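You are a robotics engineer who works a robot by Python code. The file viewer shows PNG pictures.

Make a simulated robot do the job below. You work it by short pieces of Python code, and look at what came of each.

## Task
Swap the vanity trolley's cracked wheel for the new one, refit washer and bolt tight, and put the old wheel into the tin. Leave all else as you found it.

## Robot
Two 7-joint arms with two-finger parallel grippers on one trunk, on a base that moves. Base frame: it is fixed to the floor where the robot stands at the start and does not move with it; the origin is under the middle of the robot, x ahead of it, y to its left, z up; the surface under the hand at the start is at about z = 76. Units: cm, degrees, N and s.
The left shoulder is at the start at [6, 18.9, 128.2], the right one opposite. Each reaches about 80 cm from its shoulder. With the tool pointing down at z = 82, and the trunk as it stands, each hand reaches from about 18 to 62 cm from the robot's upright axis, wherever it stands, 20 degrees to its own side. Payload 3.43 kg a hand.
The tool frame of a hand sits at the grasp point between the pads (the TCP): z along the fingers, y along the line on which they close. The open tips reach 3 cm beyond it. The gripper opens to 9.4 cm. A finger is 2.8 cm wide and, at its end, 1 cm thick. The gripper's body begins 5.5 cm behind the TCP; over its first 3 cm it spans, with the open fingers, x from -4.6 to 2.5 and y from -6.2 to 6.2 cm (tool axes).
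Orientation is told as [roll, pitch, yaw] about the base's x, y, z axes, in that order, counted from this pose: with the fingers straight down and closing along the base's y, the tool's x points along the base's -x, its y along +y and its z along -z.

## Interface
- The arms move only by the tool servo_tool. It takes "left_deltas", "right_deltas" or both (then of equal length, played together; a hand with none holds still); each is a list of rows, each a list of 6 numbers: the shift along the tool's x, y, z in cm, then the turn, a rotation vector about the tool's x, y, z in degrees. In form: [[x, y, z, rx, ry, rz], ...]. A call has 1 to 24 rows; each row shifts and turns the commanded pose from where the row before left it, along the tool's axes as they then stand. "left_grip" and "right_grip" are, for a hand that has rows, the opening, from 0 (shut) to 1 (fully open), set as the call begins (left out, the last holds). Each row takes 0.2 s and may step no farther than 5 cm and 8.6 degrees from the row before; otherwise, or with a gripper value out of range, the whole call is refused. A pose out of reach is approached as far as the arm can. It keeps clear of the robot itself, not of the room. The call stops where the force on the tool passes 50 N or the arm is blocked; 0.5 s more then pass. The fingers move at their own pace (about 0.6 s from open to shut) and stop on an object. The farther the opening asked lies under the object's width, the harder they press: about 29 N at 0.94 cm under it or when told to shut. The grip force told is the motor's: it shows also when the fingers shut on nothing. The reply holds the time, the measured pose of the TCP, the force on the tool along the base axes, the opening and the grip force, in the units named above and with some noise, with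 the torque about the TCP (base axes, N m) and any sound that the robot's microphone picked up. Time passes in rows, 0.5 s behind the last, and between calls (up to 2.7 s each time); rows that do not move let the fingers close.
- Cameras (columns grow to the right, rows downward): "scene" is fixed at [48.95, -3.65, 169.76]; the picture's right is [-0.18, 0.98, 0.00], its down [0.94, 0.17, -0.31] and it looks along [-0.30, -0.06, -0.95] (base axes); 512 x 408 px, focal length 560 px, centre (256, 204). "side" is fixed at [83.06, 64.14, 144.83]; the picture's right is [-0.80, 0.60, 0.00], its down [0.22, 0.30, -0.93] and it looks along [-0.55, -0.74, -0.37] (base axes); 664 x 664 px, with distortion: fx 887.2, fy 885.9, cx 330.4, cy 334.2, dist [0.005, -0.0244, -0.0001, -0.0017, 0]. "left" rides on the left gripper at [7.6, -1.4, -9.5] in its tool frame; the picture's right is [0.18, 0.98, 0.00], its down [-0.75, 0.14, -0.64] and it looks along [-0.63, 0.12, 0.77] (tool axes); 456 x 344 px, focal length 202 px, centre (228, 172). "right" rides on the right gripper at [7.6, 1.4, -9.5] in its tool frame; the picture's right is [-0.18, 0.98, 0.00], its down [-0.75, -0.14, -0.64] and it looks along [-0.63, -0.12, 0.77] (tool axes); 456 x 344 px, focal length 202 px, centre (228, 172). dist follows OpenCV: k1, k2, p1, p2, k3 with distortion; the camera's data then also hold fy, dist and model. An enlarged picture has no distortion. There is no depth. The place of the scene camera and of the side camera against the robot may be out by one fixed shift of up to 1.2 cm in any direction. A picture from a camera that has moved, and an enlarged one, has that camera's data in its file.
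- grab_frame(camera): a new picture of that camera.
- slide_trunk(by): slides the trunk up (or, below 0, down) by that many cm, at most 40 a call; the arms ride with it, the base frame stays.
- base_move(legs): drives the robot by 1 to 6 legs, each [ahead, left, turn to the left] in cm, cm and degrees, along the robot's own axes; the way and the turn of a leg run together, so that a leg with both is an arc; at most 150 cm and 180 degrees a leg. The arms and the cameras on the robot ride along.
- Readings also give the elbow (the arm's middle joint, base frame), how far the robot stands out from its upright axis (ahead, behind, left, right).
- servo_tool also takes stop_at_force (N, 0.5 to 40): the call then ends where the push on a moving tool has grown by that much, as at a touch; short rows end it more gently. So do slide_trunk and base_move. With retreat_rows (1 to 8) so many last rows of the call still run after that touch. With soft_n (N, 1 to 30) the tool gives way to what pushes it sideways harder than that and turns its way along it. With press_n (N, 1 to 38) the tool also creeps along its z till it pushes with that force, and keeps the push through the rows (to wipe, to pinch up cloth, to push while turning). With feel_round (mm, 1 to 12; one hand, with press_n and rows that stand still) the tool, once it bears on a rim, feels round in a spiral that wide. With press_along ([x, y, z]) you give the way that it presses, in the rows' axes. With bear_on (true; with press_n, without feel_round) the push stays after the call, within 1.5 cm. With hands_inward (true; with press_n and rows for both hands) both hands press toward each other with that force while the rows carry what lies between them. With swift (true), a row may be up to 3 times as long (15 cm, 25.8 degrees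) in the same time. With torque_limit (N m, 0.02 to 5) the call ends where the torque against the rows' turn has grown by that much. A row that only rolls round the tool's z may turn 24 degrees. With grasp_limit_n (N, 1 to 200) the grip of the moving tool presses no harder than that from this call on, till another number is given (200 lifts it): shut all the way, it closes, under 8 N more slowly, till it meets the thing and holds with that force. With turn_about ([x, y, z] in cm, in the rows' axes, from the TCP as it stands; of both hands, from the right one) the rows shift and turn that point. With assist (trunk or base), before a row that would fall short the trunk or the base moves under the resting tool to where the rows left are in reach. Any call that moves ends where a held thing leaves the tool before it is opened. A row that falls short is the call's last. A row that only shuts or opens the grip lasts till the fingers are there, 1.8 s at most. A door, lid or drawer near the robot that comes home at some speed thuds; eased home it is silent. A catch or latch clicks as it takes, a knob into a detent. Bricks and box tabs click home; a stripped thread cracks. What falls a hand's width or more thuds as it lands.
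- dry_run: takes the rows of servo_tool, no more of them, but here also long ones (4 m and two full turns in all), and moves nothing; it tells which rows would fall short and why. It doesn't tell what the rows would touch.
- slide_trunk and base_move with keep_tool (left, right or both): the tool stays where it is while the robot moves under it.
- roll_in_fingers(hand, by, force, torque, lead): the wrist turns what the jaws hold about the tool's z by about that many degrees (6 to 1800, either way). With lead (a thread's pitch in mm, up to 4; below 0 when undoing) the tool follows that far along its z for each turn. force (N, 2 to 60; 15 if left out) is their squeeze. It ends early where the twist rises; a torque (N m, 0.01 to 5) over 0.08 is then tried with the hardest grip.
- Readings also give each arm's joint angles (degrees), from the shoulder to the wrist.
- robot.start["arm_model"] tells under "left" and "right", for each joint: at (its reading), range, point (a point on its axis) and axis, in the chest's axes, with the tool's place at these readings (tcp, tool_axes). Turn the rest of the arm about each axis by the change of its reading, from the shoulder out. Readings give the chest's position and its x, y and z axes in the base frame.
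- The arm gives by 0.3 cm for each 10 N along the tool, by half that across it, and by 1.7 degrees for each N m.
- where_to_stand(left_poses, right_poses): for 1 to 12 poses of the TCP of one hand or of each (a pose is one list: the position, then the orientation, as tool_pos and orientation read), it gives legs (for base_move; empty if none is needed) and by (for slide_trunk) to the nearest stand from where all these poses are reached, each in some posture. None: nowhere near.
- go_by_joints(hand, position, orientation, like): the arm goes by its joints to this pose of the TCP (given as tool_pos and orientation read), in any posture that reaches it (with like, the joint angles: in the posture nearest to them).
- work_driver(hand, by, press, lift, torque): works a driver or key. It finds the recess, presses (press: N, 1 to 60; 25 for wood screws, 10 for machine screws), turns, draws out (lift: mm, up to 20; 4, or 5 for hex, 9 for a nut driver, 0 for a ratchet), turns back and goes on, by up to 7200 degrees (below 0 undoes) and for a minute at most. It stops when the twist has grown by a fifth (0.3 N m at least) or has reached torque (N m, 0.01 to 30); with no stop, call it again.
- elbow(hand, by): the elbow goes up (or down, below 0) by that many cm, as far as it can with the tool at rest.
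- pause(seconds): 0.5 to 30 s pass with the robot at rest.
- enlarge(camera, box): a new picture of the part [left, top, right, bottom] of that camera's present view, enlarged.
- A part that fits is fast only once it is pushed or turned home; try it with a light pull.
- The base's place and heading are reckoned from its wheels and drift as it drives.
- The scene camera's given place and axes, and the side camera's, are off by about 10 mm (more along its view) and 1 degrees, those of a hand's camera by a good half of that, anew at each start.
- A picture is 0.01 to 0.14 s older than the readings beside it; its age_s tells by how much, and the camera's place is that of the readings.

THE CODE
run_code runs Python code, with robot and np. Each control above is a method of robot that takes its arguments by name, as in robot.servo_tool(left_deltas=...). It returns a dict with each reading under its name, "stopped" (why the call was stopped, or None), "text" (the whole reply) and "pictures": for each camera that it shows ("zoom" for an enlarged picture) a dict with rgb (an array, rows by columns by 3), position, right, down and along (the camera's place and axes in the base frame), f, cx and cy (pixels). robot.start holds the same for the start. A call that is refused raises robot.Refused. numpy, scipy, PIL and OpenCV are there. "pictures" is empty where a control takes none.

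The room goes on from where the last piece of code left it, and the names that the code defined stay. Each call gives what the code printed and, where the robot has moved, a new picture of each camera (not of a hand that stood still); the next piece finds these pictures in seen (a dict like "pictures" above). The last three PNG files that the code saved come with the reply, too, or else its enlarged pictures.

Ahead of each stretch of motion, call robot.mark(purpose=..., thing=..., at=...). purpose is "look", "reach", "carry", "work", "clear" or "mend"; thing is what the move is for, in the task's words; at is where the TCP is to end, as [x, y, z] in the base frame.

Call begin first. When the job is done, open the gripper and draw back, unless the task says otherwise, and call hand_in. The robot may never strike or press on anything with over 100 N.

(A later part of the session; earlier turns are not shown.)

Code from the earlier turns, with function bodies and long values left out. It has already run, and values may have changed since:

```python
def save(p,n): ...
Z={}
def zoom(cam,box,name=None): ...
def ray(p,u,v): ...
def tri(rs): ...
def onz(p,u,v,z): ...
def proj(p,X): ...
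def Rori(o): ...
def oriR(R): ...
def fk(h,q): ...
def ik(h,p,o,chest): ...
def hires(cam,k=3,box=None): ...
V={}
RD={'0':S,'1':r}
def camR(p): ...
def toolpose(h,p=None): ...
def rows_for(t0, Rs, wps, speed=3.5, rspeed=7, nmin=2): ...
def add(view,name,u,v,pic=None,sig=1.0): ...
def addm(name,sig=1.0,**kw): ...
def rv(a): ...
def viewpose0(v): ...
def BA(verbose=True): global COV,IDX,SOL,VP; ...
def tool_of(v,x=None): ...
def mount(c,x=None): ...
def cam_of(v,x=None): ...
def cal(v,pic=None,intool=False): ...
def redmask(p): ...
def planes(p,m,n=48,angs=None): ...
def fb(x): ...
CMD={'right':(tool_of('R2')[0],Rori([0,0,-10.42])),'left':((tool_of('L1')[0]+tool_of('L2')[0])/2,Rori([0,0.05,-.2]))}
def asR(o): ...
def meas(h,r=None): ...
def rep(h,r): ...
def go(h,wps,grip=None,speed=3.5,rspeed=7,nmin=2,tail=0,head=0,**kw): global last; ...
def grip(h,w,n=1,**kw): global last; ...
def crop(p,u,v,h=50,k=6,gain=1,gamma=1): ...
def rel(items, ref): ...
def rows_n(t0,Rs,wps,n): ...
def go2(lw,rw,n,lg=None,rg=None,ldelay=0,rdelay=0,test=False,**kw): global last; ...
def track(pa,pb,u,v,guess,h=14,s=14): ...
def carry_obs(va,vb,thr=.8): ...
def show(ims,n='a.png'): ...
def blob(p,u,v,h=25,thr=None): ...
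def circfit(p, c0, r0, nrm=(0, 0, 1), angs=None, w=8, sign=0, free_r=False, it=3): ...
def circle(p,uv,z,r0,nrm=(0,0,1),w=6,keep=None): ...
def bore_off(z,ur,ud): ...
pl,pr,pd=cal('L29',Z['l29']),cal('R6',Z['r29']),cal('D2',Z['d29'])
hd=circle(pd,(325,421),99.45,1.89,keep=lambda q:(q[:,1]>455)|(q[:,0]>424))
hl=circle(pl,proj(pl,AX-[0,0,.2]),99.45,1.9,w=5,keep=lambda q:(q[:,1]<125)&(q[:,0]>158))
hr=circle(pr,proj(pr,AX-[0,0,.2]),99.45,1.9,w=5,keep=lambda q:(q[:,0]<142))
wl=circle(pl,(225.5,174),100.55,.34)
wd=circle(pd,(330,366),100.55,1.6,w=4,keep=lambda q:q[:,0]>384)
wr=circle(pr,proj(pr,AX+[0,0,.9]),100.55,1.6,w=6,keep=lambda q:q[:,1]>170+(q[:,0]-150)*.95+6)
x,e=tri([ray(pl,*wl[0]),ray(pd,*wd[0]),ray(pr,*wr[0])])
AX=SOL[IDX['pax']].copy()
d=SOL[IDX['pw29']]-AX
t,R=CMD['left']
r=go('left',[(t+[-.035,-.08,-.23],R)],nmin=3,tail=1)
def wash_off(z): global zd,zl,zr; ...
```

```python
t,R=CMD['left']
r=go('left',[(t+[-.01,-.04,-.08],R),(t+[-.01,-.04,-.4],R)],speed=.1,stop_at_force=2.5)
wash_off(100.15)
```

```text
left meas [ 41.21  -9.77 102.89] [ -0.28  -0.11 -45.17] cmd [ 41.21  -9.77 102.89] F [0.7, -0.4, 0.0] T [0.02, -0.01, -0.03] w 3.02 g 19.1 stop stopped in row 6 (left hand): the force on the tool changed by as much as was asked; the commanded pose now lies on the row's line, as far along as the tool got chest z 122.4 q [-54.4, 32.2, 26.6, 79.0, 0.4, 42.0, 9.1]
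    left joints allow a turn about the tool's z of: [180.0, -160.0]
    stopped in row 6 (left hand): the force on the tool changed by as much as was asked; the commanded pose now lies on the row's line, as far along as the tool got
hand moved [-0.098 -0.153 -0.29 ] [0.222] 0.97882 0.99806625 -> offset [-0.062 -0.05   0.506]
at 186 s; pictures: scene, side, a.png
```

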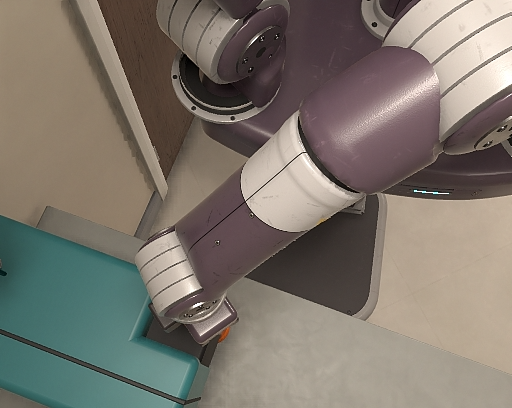

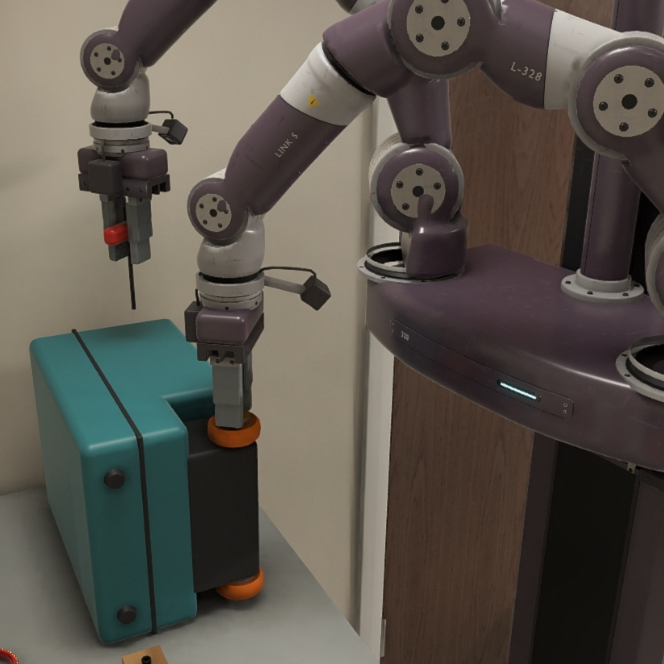

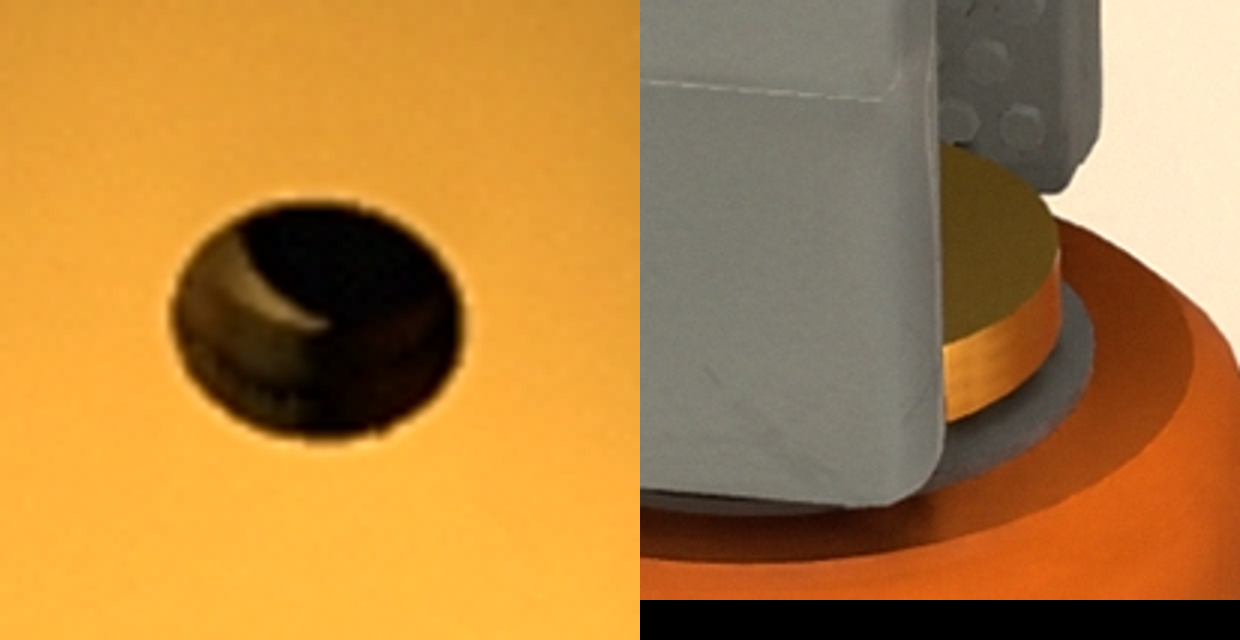

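```python
t,R=CMD['left']
r=go('left',[(t+R@np.array([0,.07,0]),R)],nmin=2,tail=1)
wash_off(100.15)
```

```text
left meas [ 41.19  -9.63 102.86] [ -0.28  -0.1  -45.14] cmd [ 41.26  -9.72 102.89] F [0.1, -0.1, -0.1] T [0.02, -0.01, 0.0] w 3.02 g 19.6 stop None chest z 122.41 q [-54.3, 32.3, 26.5, 78.9, 0.4, 42.1, 9.0]
    left joints allow a turn about the tool's z of: [180.0, -160.0]
hand moved [-0.019 -0.147 -0.296] [0.009] 0.9856246 0.9955666 -> offset [ 0.017 -0.045  0.5  ]
at 187 s; pictures: scene, side, a.png
```

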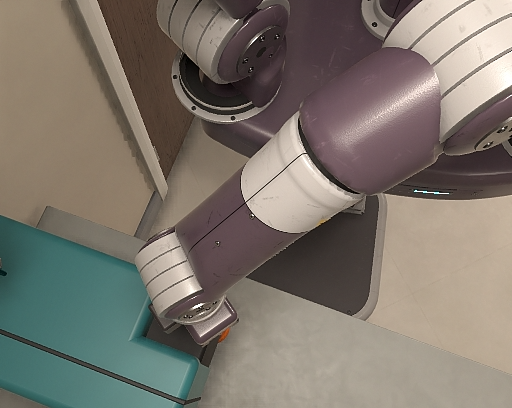

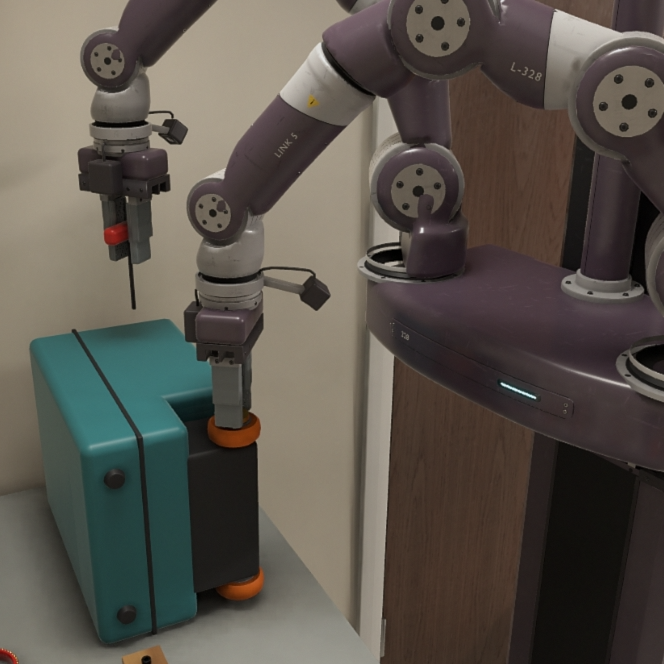

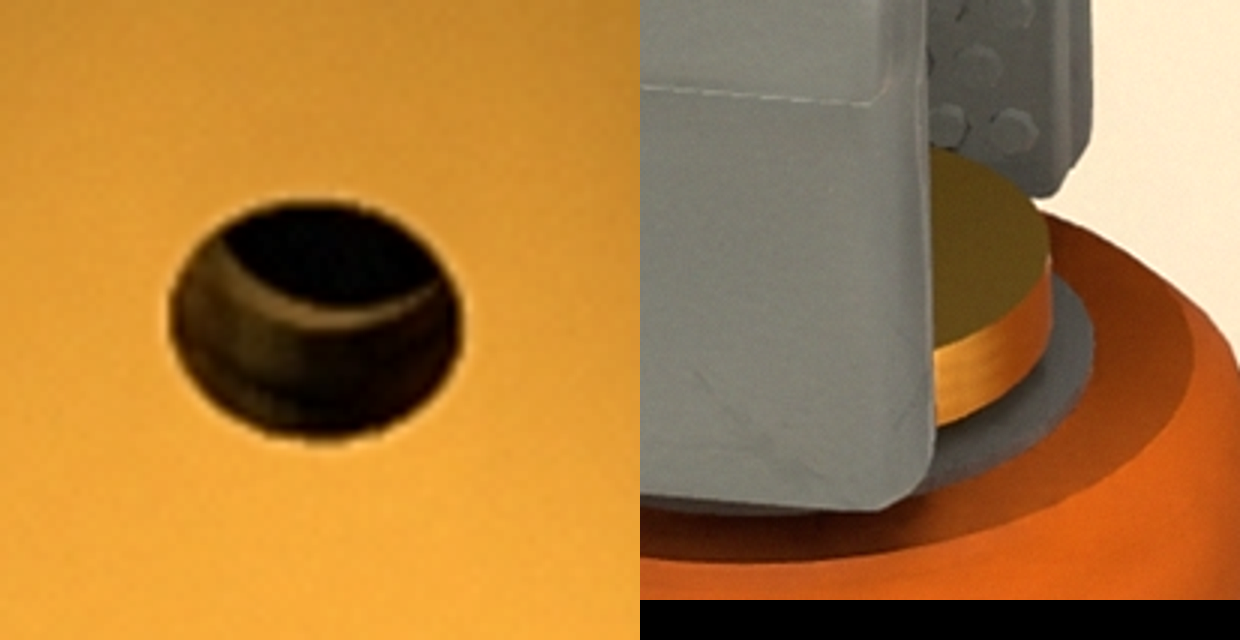

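```python
robot.mark(purpose='clear',thing='washer',at=[AX[0],AX[1],106])
grip('left',4.2)
t,R=CMD['left'];CMD['left']=(np.array([41.2,-9.71,102.88]),Rori([-.28,-.12,-45.15]));t=CMD['left'][0]
H2=SOL[IDX['phole2']].copy()
robot.mark(purpose='reach',thing='bolt',at=[H2[0],H2[1],82.4])
r=go('left',[(t+[0,0,2.4],-45),([46,-4,106.5],-36),([54.5,-.3,99],-15),([56.3,-2,91],-10.4),([H2[0],H2[1],83.8],-10.4)],speed=3)
RD['30']=r;V['L30']=hires('left');Z['l30']=hires('left',6,[180,110,256,167]);Z['d30']=zoom('side',[180,350,290,460]);Z['s30']=zoom('scene',[160,275,245,343]);Z['r30']=hires('right',6,[345,105,421,162]);Z['d30b']=zoom('side',[90,554,200,664])
show([crop(Z['l30'],228,171,166,2,1.5),Z['d30b']]);show([Z['d30'],crop(Z['s30'],256,200,100,3)],'b.png')
```

```text
left meas [ 41.16  -9.7  102.87] [  0.1   -0.36 -45.3 ] cmd [ 41.26  -9.72 102.89] F [0.9, 0.6, 0.2] T [0.0, 0.01, -0.01] w 4.23 g 0.1 stop None chest z 122.48 q [-54.5, 32.1, 26.6, 79.0, -0.3, 41.9, 9.8]
    left joints allow a turn about the tool's z of: [180.0, -160.0]
left meas [56.63 -2.48 83.79] [  0.01   0.05 -10.27] cmd [56.49 -2.63 83.8 ] F [-0.4, -0.2, 0.0] T [0.01, -0.02, 0.03] w 4.23 g 0.0 stop None chest z 122.47 q [-35.1, 72.2, 20.1, 48.5, 0.1, 39.0, 25.1]
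    left joints allow a turn about the tool's z of: [190.0, -140.0]
at 191 s; pictures: scene, left, side, a.png, b.png
```

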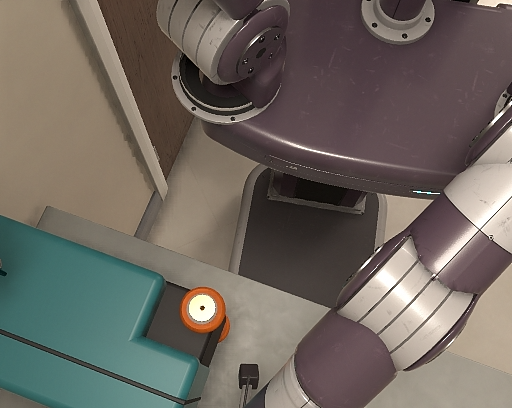

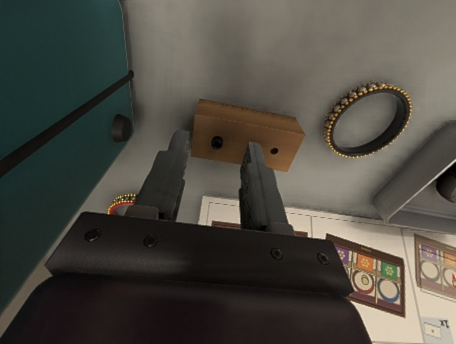

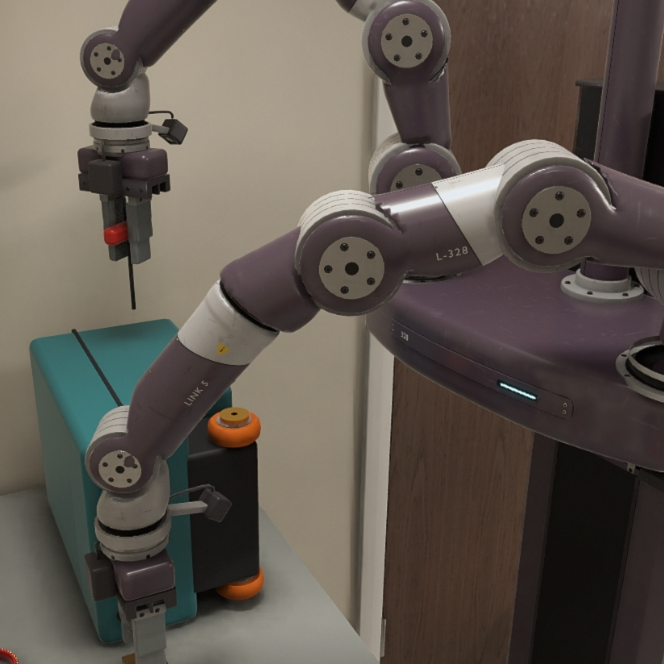

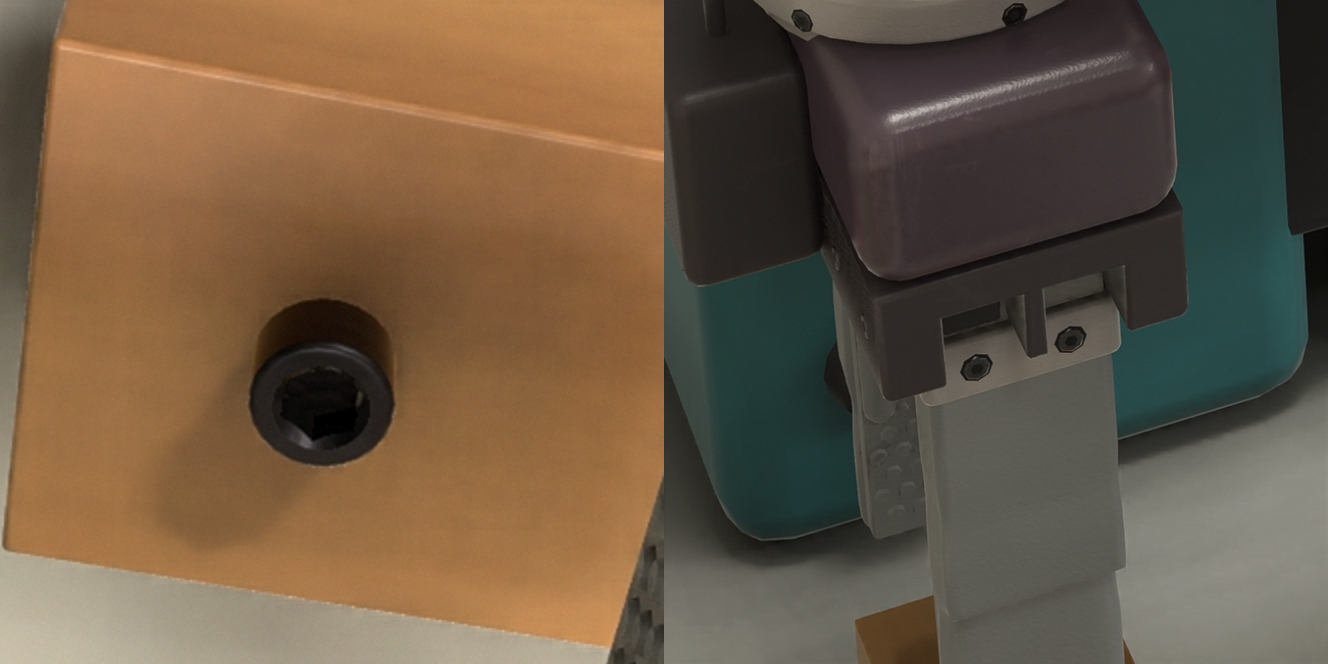

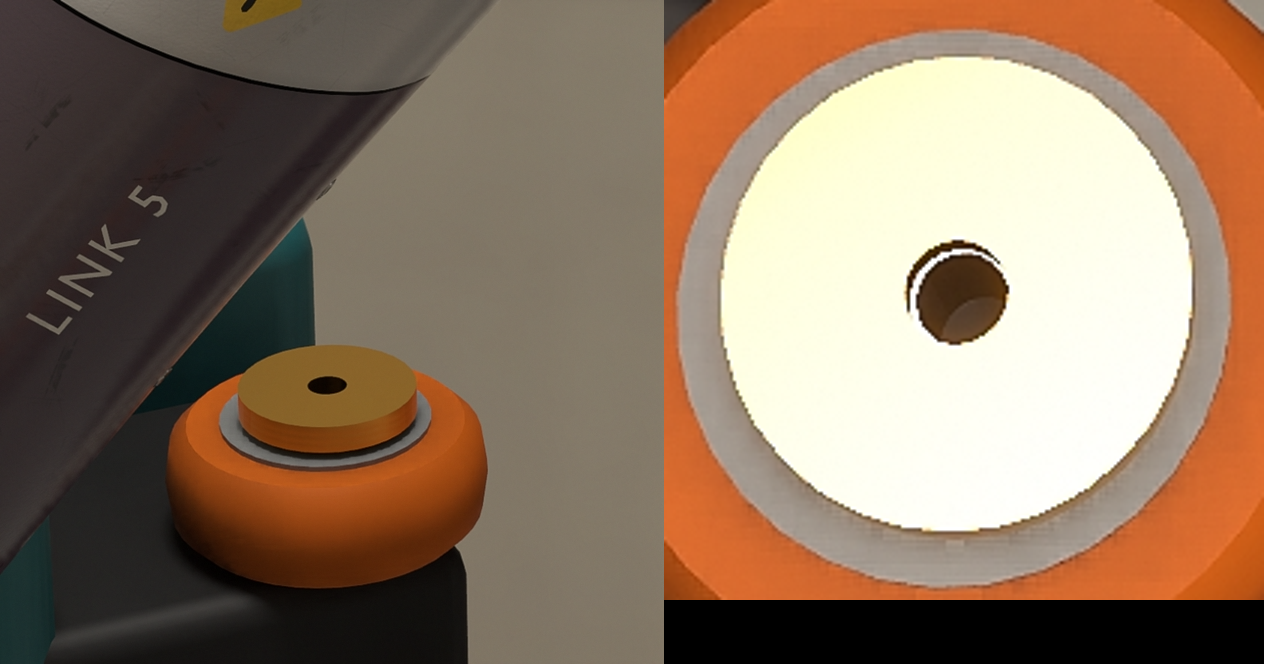

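```python
print(carry_obs('L11','L30'))
add('D2',('g','L30','fs',-1,1),313,368,Z['d30b'],2);add('D2',('g','L30','fs',1,1),407,340,Z['d30b'],2)
a=circle(cal('D2',Z['d30']),(327.5,385),100.15,.34);b=circle(cal('S2',Z['s30']),(253.7,197.7),100.15,1.6,w=3);c=circle(cal('R6',Z['r30']),proj(cal('R6',Z['r30']),AX+[0,0,.5]),100.15,.34);print(a,b,c)
add('D2','w30',*a[0],Z['d30'],1.5);add('S2','w30',*b[0],Z['s30'],1.5);add('R6','w30',*c[0],Z['r30'],1.5)
BA(['L30','pax','pw30','phole2']);AX=SOL[IDX['pax']].copy();W30=SOL[IDX['pw30']].copy();H2=SOL[IDX['phole2']].copy()
t,R=tool_of('L30');hd=onz(cal('L30',Z['l30']),62+322/2,5+404.5/2,H2[2]+.58);d=R.T@(hd-t);print(t,hd,d)
t,R=CMD['left']
go('left',[(t+R@np.array([d[0]*.8,d[1]*.8,.4]),R),(t+R@np.array([d[0]*.8,d[1]*.8,d[2]+.58-3.14]),R)],grip=2.0,speed=.3,stop_at_force=4)
Z['l31']=hires('left',6,[180,110,256,167]);pt=cal('L30',Z['l31'],True)
show([crop(Z['l31'],228,171,166,2,1.5),crop(Z['l13'],228,171,166,2,1.5)])
```

```text
8
(array([327.262, 385.354]), np.float64(0.346), 0.07) (array([253.539, 197.47 ]), np.float64(1.604), 0.07) (array([210.652, 187.321]), np.float64(0.339), 0.04)
rms 0.46587877751569334 [(('L0', 'k_2o'), array([-2.3, -1.4]))]
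L30 [-0.016 -0.096 -0.052 -0.024  0.022  0.031] +- [0.03 0.03 0.04 0.07 0.07 0.05]
pax [41.161 -9.67  99.665] +- [0.03 0.03 0.09]
phole2 [56.484 -2.616 79.312] +- [0.04 0.03 0.1 ]
pw30 [ 41.159  -9.68  100.167] +- [0.03 0.04 0.09]
[56.618 -2.575 83.743] [56.435 -2.56  79.892] [ 0.178 -0.016  3.851]
left meas [56.36 -2.64 82.48] [  0.18  -0.2  -10.24] cmd [56.35 -2.62 82.51] F [0.3, -0.2, -0.3] T [0.02, 0.04, -0.01] w 2.1 g 0.1 stop None chest z 122.46 q [-35.5, 74.2, 20.0, 47.4, -0.4, 38.2, 25.8]
    left joints allow a turn about the tool's z of: [190.0, -140.0]
at 193 s; pictures: scene, left, side, a.png
```

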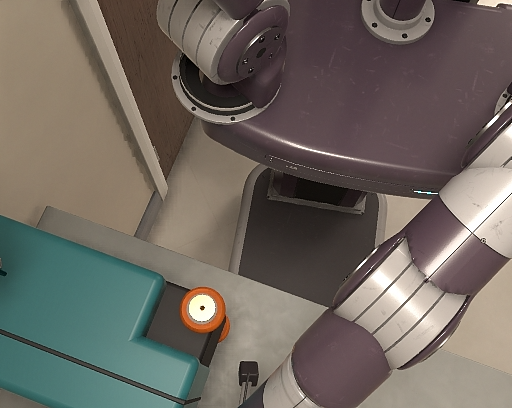

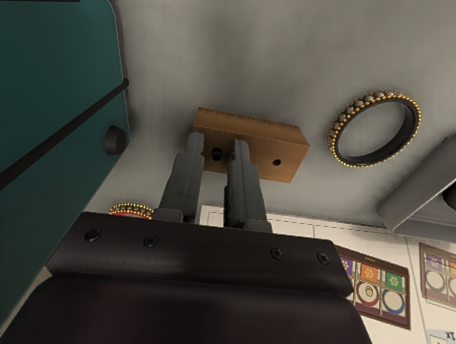

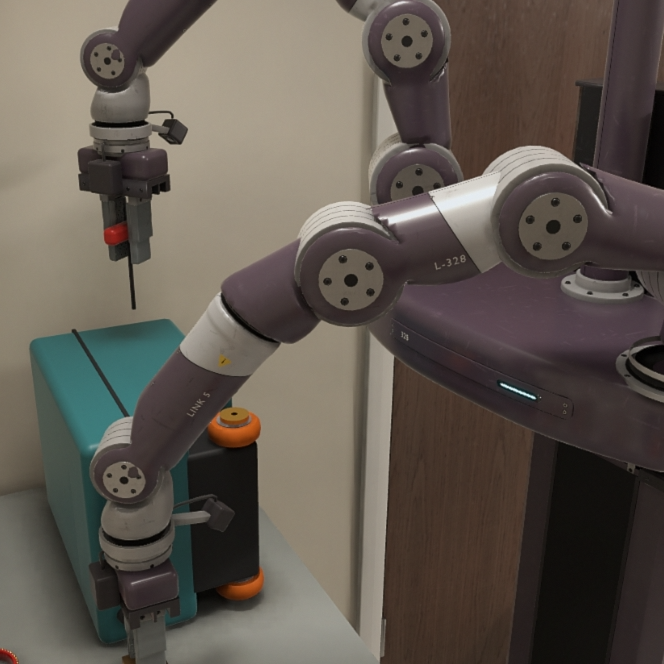

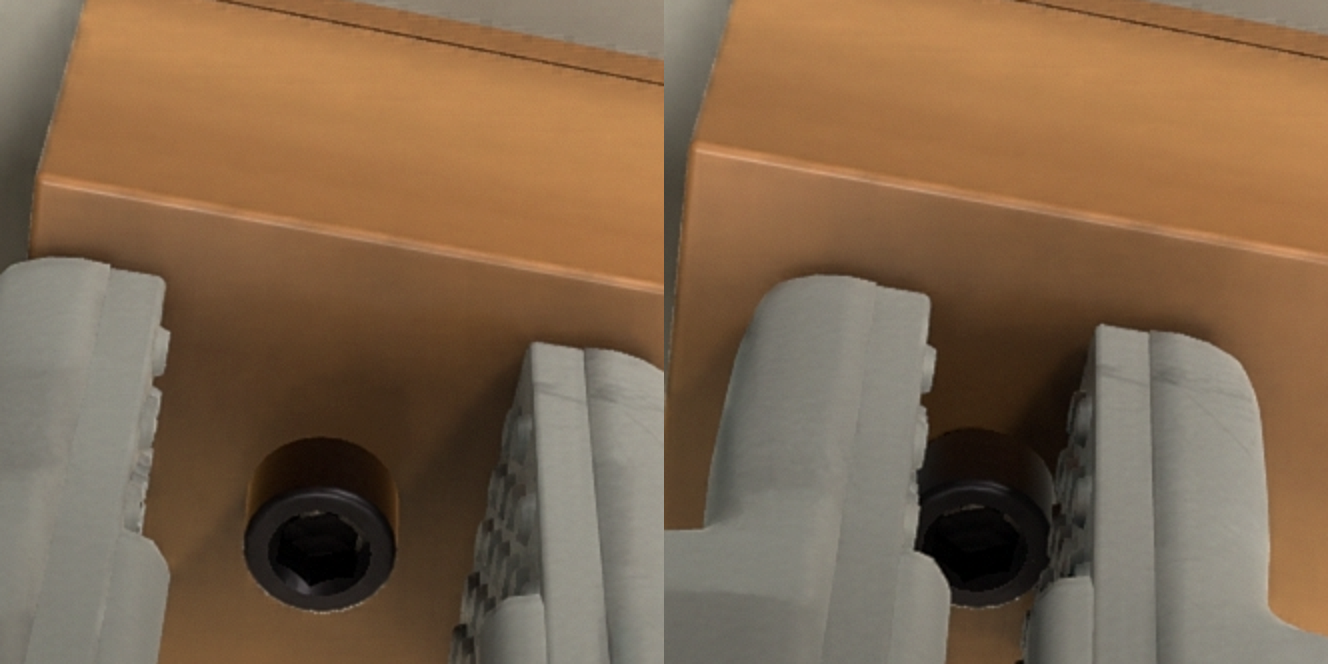

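```python
r=grip('left',0,grasp_limit_n=20)
Z['l32']=hires('left',6,[180,110,256,167])
robot.mark(purpose='carry',thing='bolt',at=[AX[0],AX[1],103.8])
if .7<r['left_gripper_width']<1.1:
    t,R=meas('left');CMD['left']=(t,R)
    go('left',[(t+[0,0,2.2],R)],speed=.8)
    go('left',[([56,-1.8,92],-10.4),([53.5,0,102],-18),([45.5,-5,108],-37),([AX[0],AX[1],106.5],-45)],speed=3.2)
    r=go('left',[([AX[0],AX[1],105.05],-45)],speed=.5,tail=1)
    RD['33']=r;V['L33']=hires('left');Z['l33']=hires('left',6,[180,110,256,167]);Z['d33']=zoom('side',[180,350,290,460]);Z['r33']=hires('right',6,[345,105,421,162])
    show([crop(Z['l32'],228,171,166,2,1.5),crop(Z['l33'],228,171,166,2,1.5)]);show([Z['d33'],Z['r33']],'b.png')
```

```text
left meas [56.39 -2.62 82.51] [  0.35   0.05 -10.19] cmd [56.35 -2.62 82.51] F [0.1, 0.3, 0.3] T [0.02, -0.01, 0.02] w 0.87 g 18.3 stop None chest z 122.47 q [-35.5, 74.5, 19.8, 47.1, -0.4, 38.6, 25.9]
    left joints allow a turn about the tool's z of: [190.0, -140.0]
left meas [56.39 -2.63 84.66] [  0.35  -0.07 -10.17] cmd [56.39 -2.62 84.71] F [0.0, 0.4, 0.2] T [0.02, -0.02, 0.01] w 0.87 g 17.9 stop None chest z 122.47 q [-35.5, 69.8, 21.0, 50.5, -0.4, 38.7, 25.8]
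    left joints allow a turn about the tool's z of: [190.0, -140.0]
left meas [ 41.07  -9.32 106.47] [  0.08  -0.45 -45.19] cmd [ 41.16  -9.67 106.5 ] F [0.4, 0.5, -0.1] T [-0.04, -0.03, 0.03] w 0.87 g 17.7 stop None chest z 122.38 q [-54.4, 27.8, 25.4, 80.4, -0.2, 45.9, 9.5]
    left joints allow a turn about the tool's z of: [180.0, -160.0]
left meas [ 41.09  -9.55 105.01] [  0.    -0.43 -45.18] cmd [ 41.16  -9.67 105.05] F [-0.4, -0.6, 0.4] T [-0.01, -0.03, -0.01] w 0.87 g 17.8 stop None chest z 122.38 q [-54.4, 29.3, 26.2, 79.9, -0.2, 44.0, 9.6]
    left joints allow a turn about the tool's z of: [180.0, -160.0]
at 199 s; pictures: scene, left, side, a.png, b.png
```

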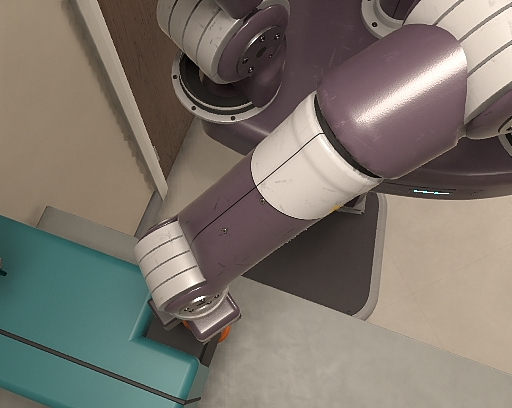

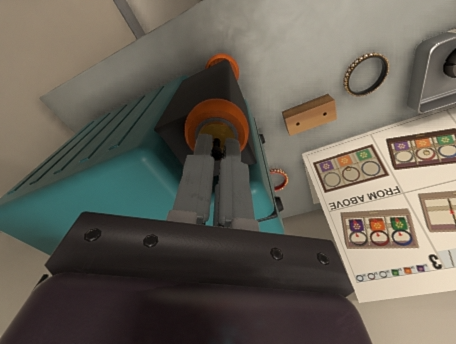

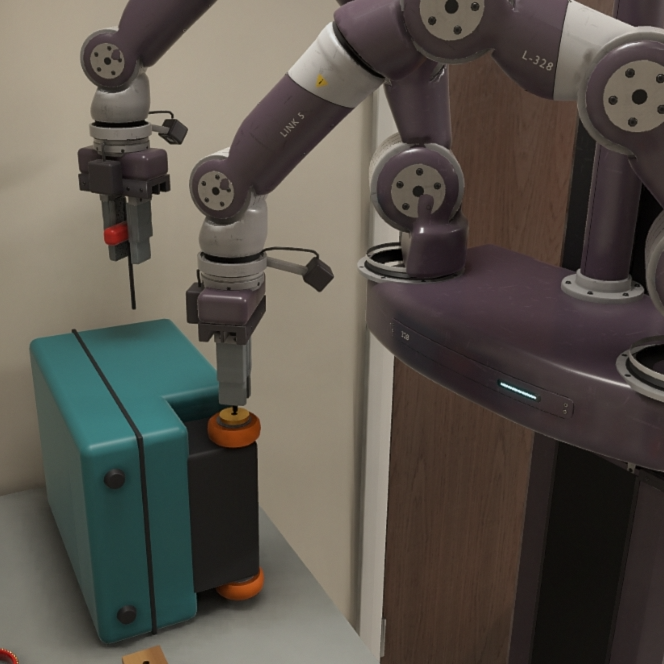

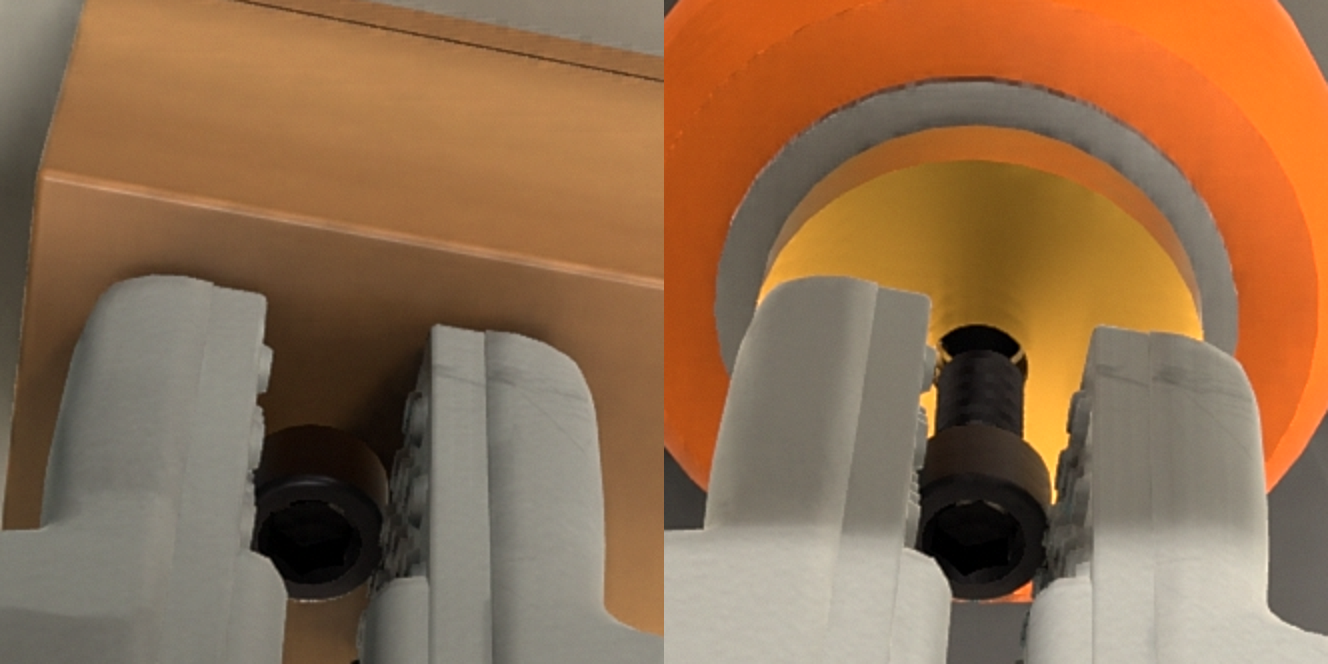

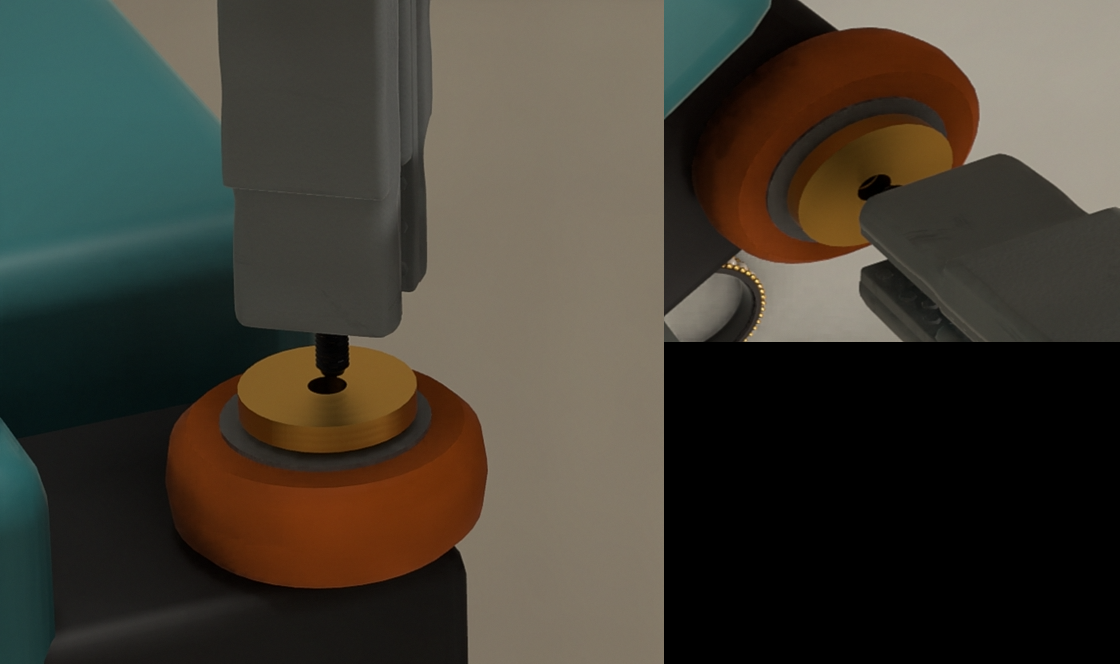

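```python
pl=cal('L33',Z['l33'])
hl=circle(pl,(222,187),100.16,1.6,w=4,keep=lambda q:q[:,1]<135);h2=circle(pl,(222,187),100.16,.34,w=3,keep=lambda q:q[:,1]<178);print(hl,h2)
tl=circle(pl,(220.5,200),100.6,.3,w=3,keep=lambda q:q[:,1]<203);print(tl)
it=[(cal('D2',Z['d33']),(333,365.5),(327.3,385.4)),(pl,(220.3,199.5),hl[0])]
d,e=rel(it,W30);R=meas('left')[1];print(d,R.T@d,e)
show([crop(Z['d33'],330,370,40,8,2.5),crop(Z['l33'],222,195,40,8,2.5)])
```

```text
(array([219.19 , 188.993]), np.float64(1.599), 0.11) (array([219.325, 188.498]), np.float64(0.34), 0.12)
(array([220.318, 198.959]), np.float64(0.305), 0.35)
[-0.064  0.091  0.428] [ 0.107  0.019 -0.429] [0.01, 0.01]
at 199 s; pictures: a.png
```

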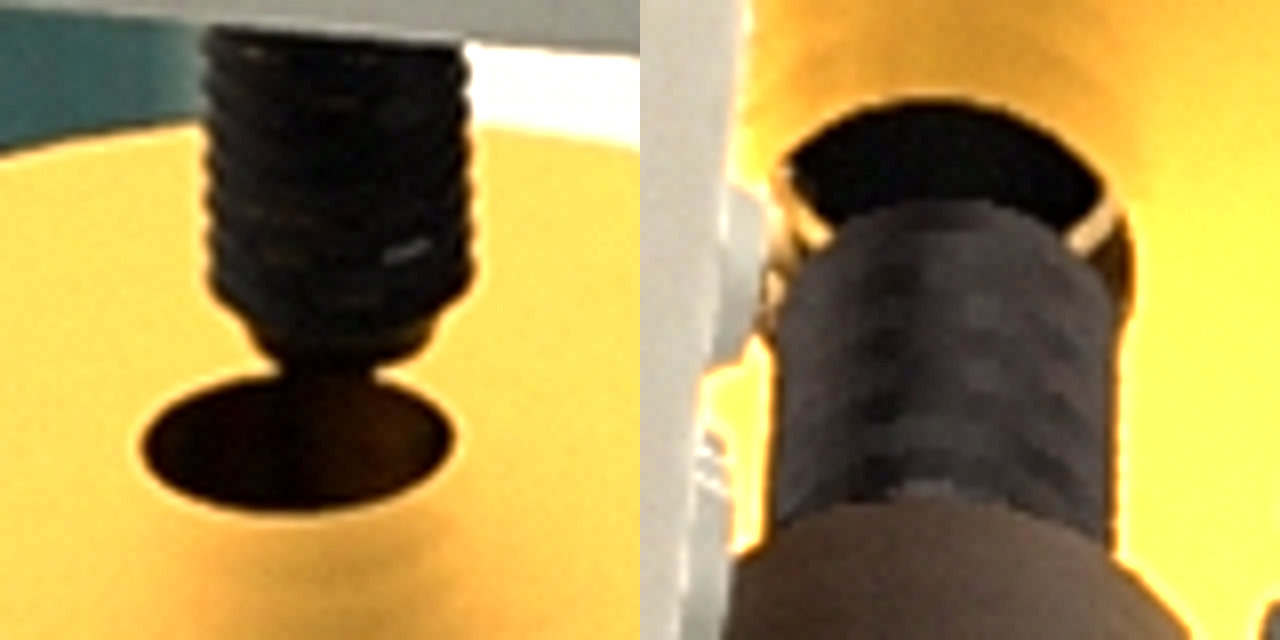

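```python
t,R=CMD['left'];CMD['left']=(t,Rori([0.03,-.4,-45.18]))
r=go('left',[(t+[.07,-.06,-.2],-45.18)],nmin=3,tail=1)
def tip_off():
    global zl,zd
    zl=hires('left',6,[180,110,256,167]);zd=zoom('side',[180,350,290,460]);zr=hires('right',6,[345,105,421,162])
    a,c1=track(Z['d33'],zd,240,318,[238,330],h=16,s=26);b,c2=track(Z['r33'],zr,340,160,[333,155],h=18,s=26)
    t,R=tool_of('L33');A=t+R@[-1.4,1.5,3];Bp=t+R@[1.4,-1.5,3]
    J=np.vstack([np.array([proj(p,P0+e*.1)-proj(p,P0) for e in np.eye(3)]).T*10 for p,P0 in ((cal('D2',zd),A),(cal('R6',zr),Bp))])
    dd=np.linalg.lstsq(J,np.r_[a-[240,318],b-[340,160]],rcond=None);print('hand moved',dd[0],dd[1],c1,c2,'-> offset',dd[0]+[-.064,.091,.428])
    show([crop(zd,330,370,40,8,2.5),crop(zl,222,195,40,8,2.5)])
tip_off()
```

```text
left meas [ 41.15  -9.69 104.86] [ -0.04  -0.02 -45.24] cmd [ 41.23  -9.73 104.85] F [1.3, 0.1, -0.1] T [-0.01, 0.0, 0.0] w 0.87 g 18.0 stop None chest z 122.38 q [-54.3, 30.0, 26.0, 79.3, 0.1, 44.6, 9.3]
    left joints allow a turn about the tool's z of: [180.0, -160.0]
hand moved [ 0.085 -0.047 -0.179] [1.008] 0.99163324 0.9967515 -> offset [0.021 0.044 0.249]
at 200 s; pictures: scene, side, a.png
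```

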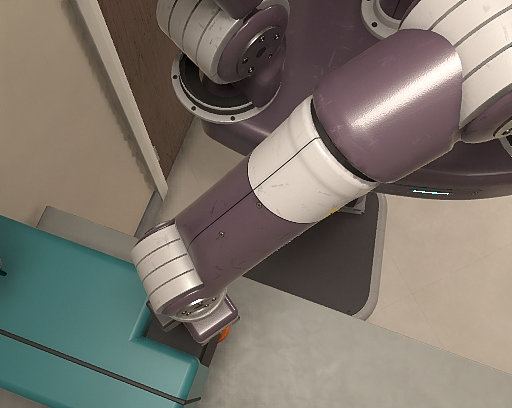

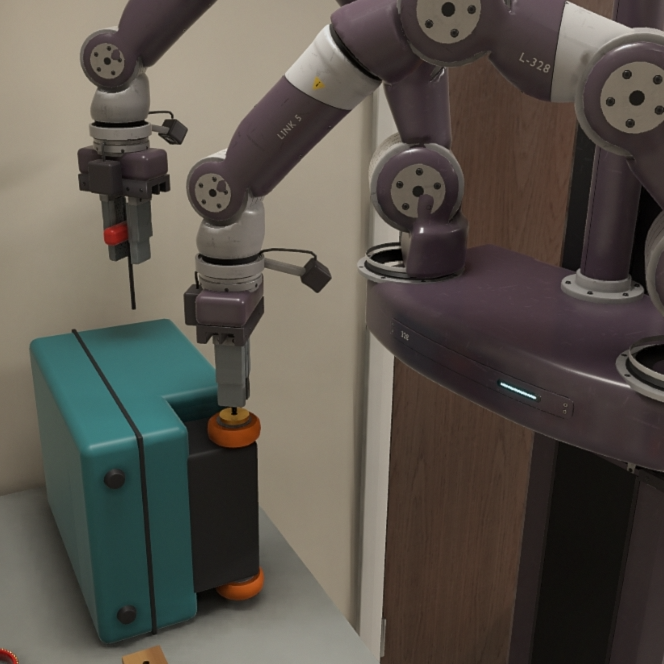

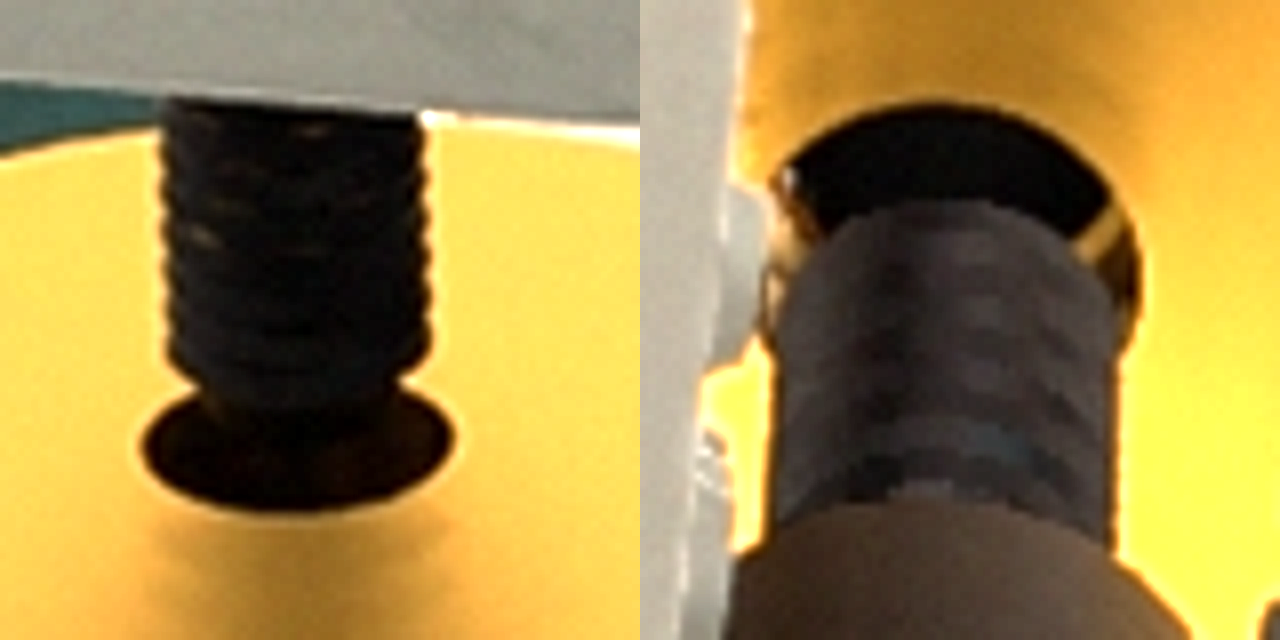

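```python
t,R=CMD['left']
r=go('left',[(t+[0,0,-1.35],R)],speed=.2,stop_at_force=4,soft_n=2)
Z['l34']=hires('left',6,[180,110,256,167]);Z['d34']=zoom('side',[180,350,290,460])
show([Z['d34'],crop(Z['l34'],228,171,166,2,1.5)])
```

```text
left meas [ 41.13  -9.71 103.85] [ -0.03  -0.03 -45.28] cmd [ 41.13  -9.71 103.85] F [0.7, 0.2, -0.1] T [0.0, -0.06, -0.02] w 0.86 g 21.1 stop stopped in row 9 (left hand): the force on the tool changed by as much as was asked; the commanded pose now lies on the row's line, as far along as the tool got chest z 122.37 q [-54.4, 31.0, 26.5, 79.0, 0.0, 43.4, 9.5]
    left joints allow a turn about the tool's z of: [180.0, -160.0]
    stopped in row 9 (left hand): the force on the tool changed by as much as was asked; the commanded pose now lies on the row's line, as far along as the tool got
at 203 s; pictures: scene, left, side, a.png
```

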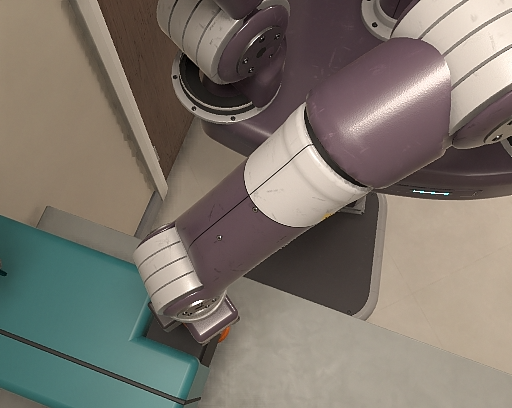

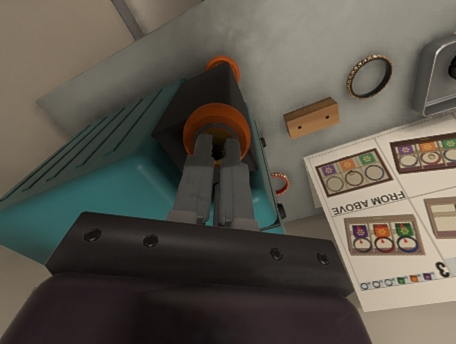

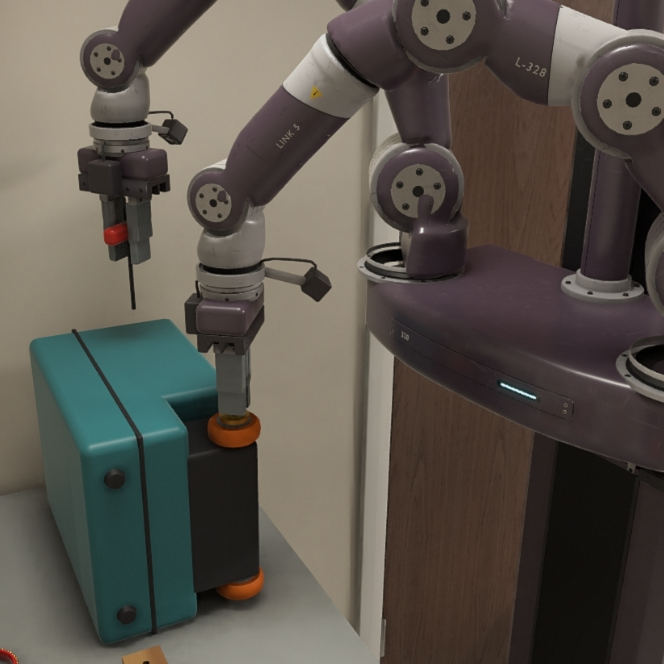

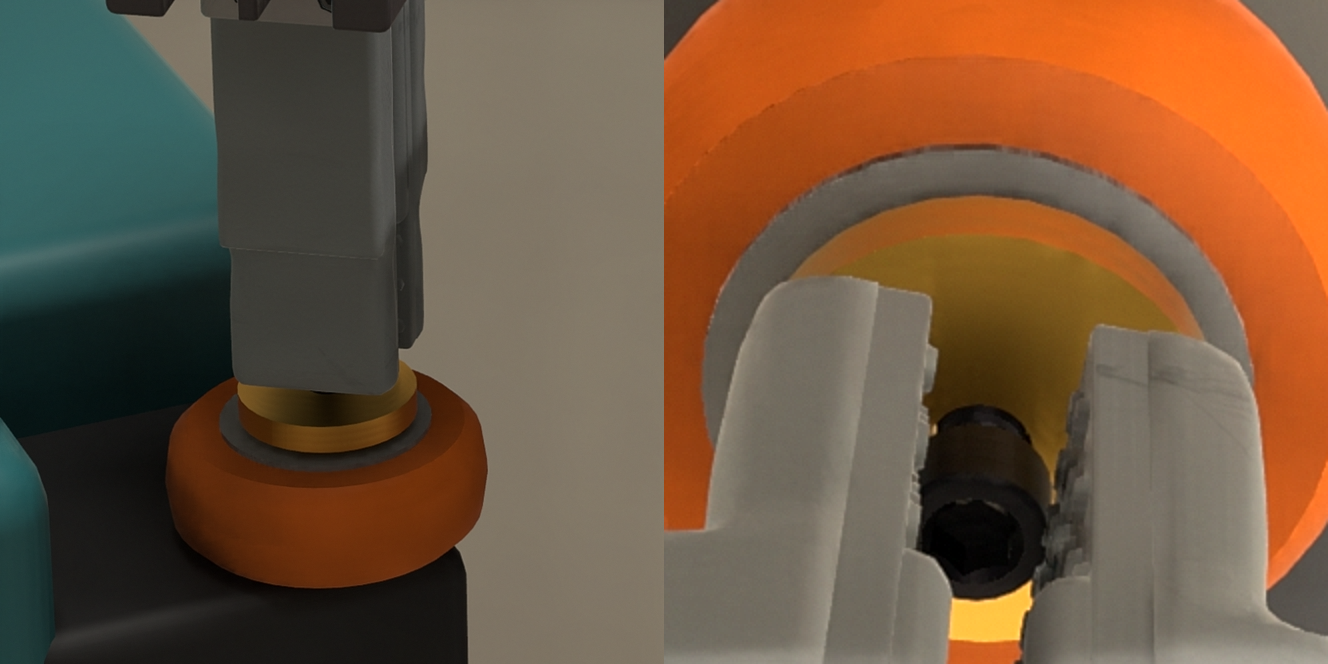

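```python
robot.mark(purpose='work',thing='bolt',at=[AX[0],AX[1],103.35])
last=r=robot.roll_in_fingers(hand='left',by=1800,force=15,lead=1);rep('left',r)
Z['l35']=hires('left',6,[180,120,256,177]);Z['d35']=zoom('side',[180,340,290,450]);Z['r35']=hires('right',6,[345,105,421,162])
show([Z['d35'],crop(Z['l35'],228,171,166,2,1.5)]);show([Z['r35']],'b.png')
```

```text
left meas [ 41.13  -9.69 103.6 ] [ -0.18  -0.06 152.44] cmd [ 41.13  -9.71 103.85] F [-0.7, -0.5, 0.5] T [0.02, -0.01, 0.0] w 1.57 g 0.0 stop None chest z 122.38 q [-54.5, 31.4, 26.7, 78.7, -0.1, 43.2, -152.8]
    fingers rolled: 1780.0
    strokes: 11
at 265 s; pictures: scene, left, side, a.png, b.png
```

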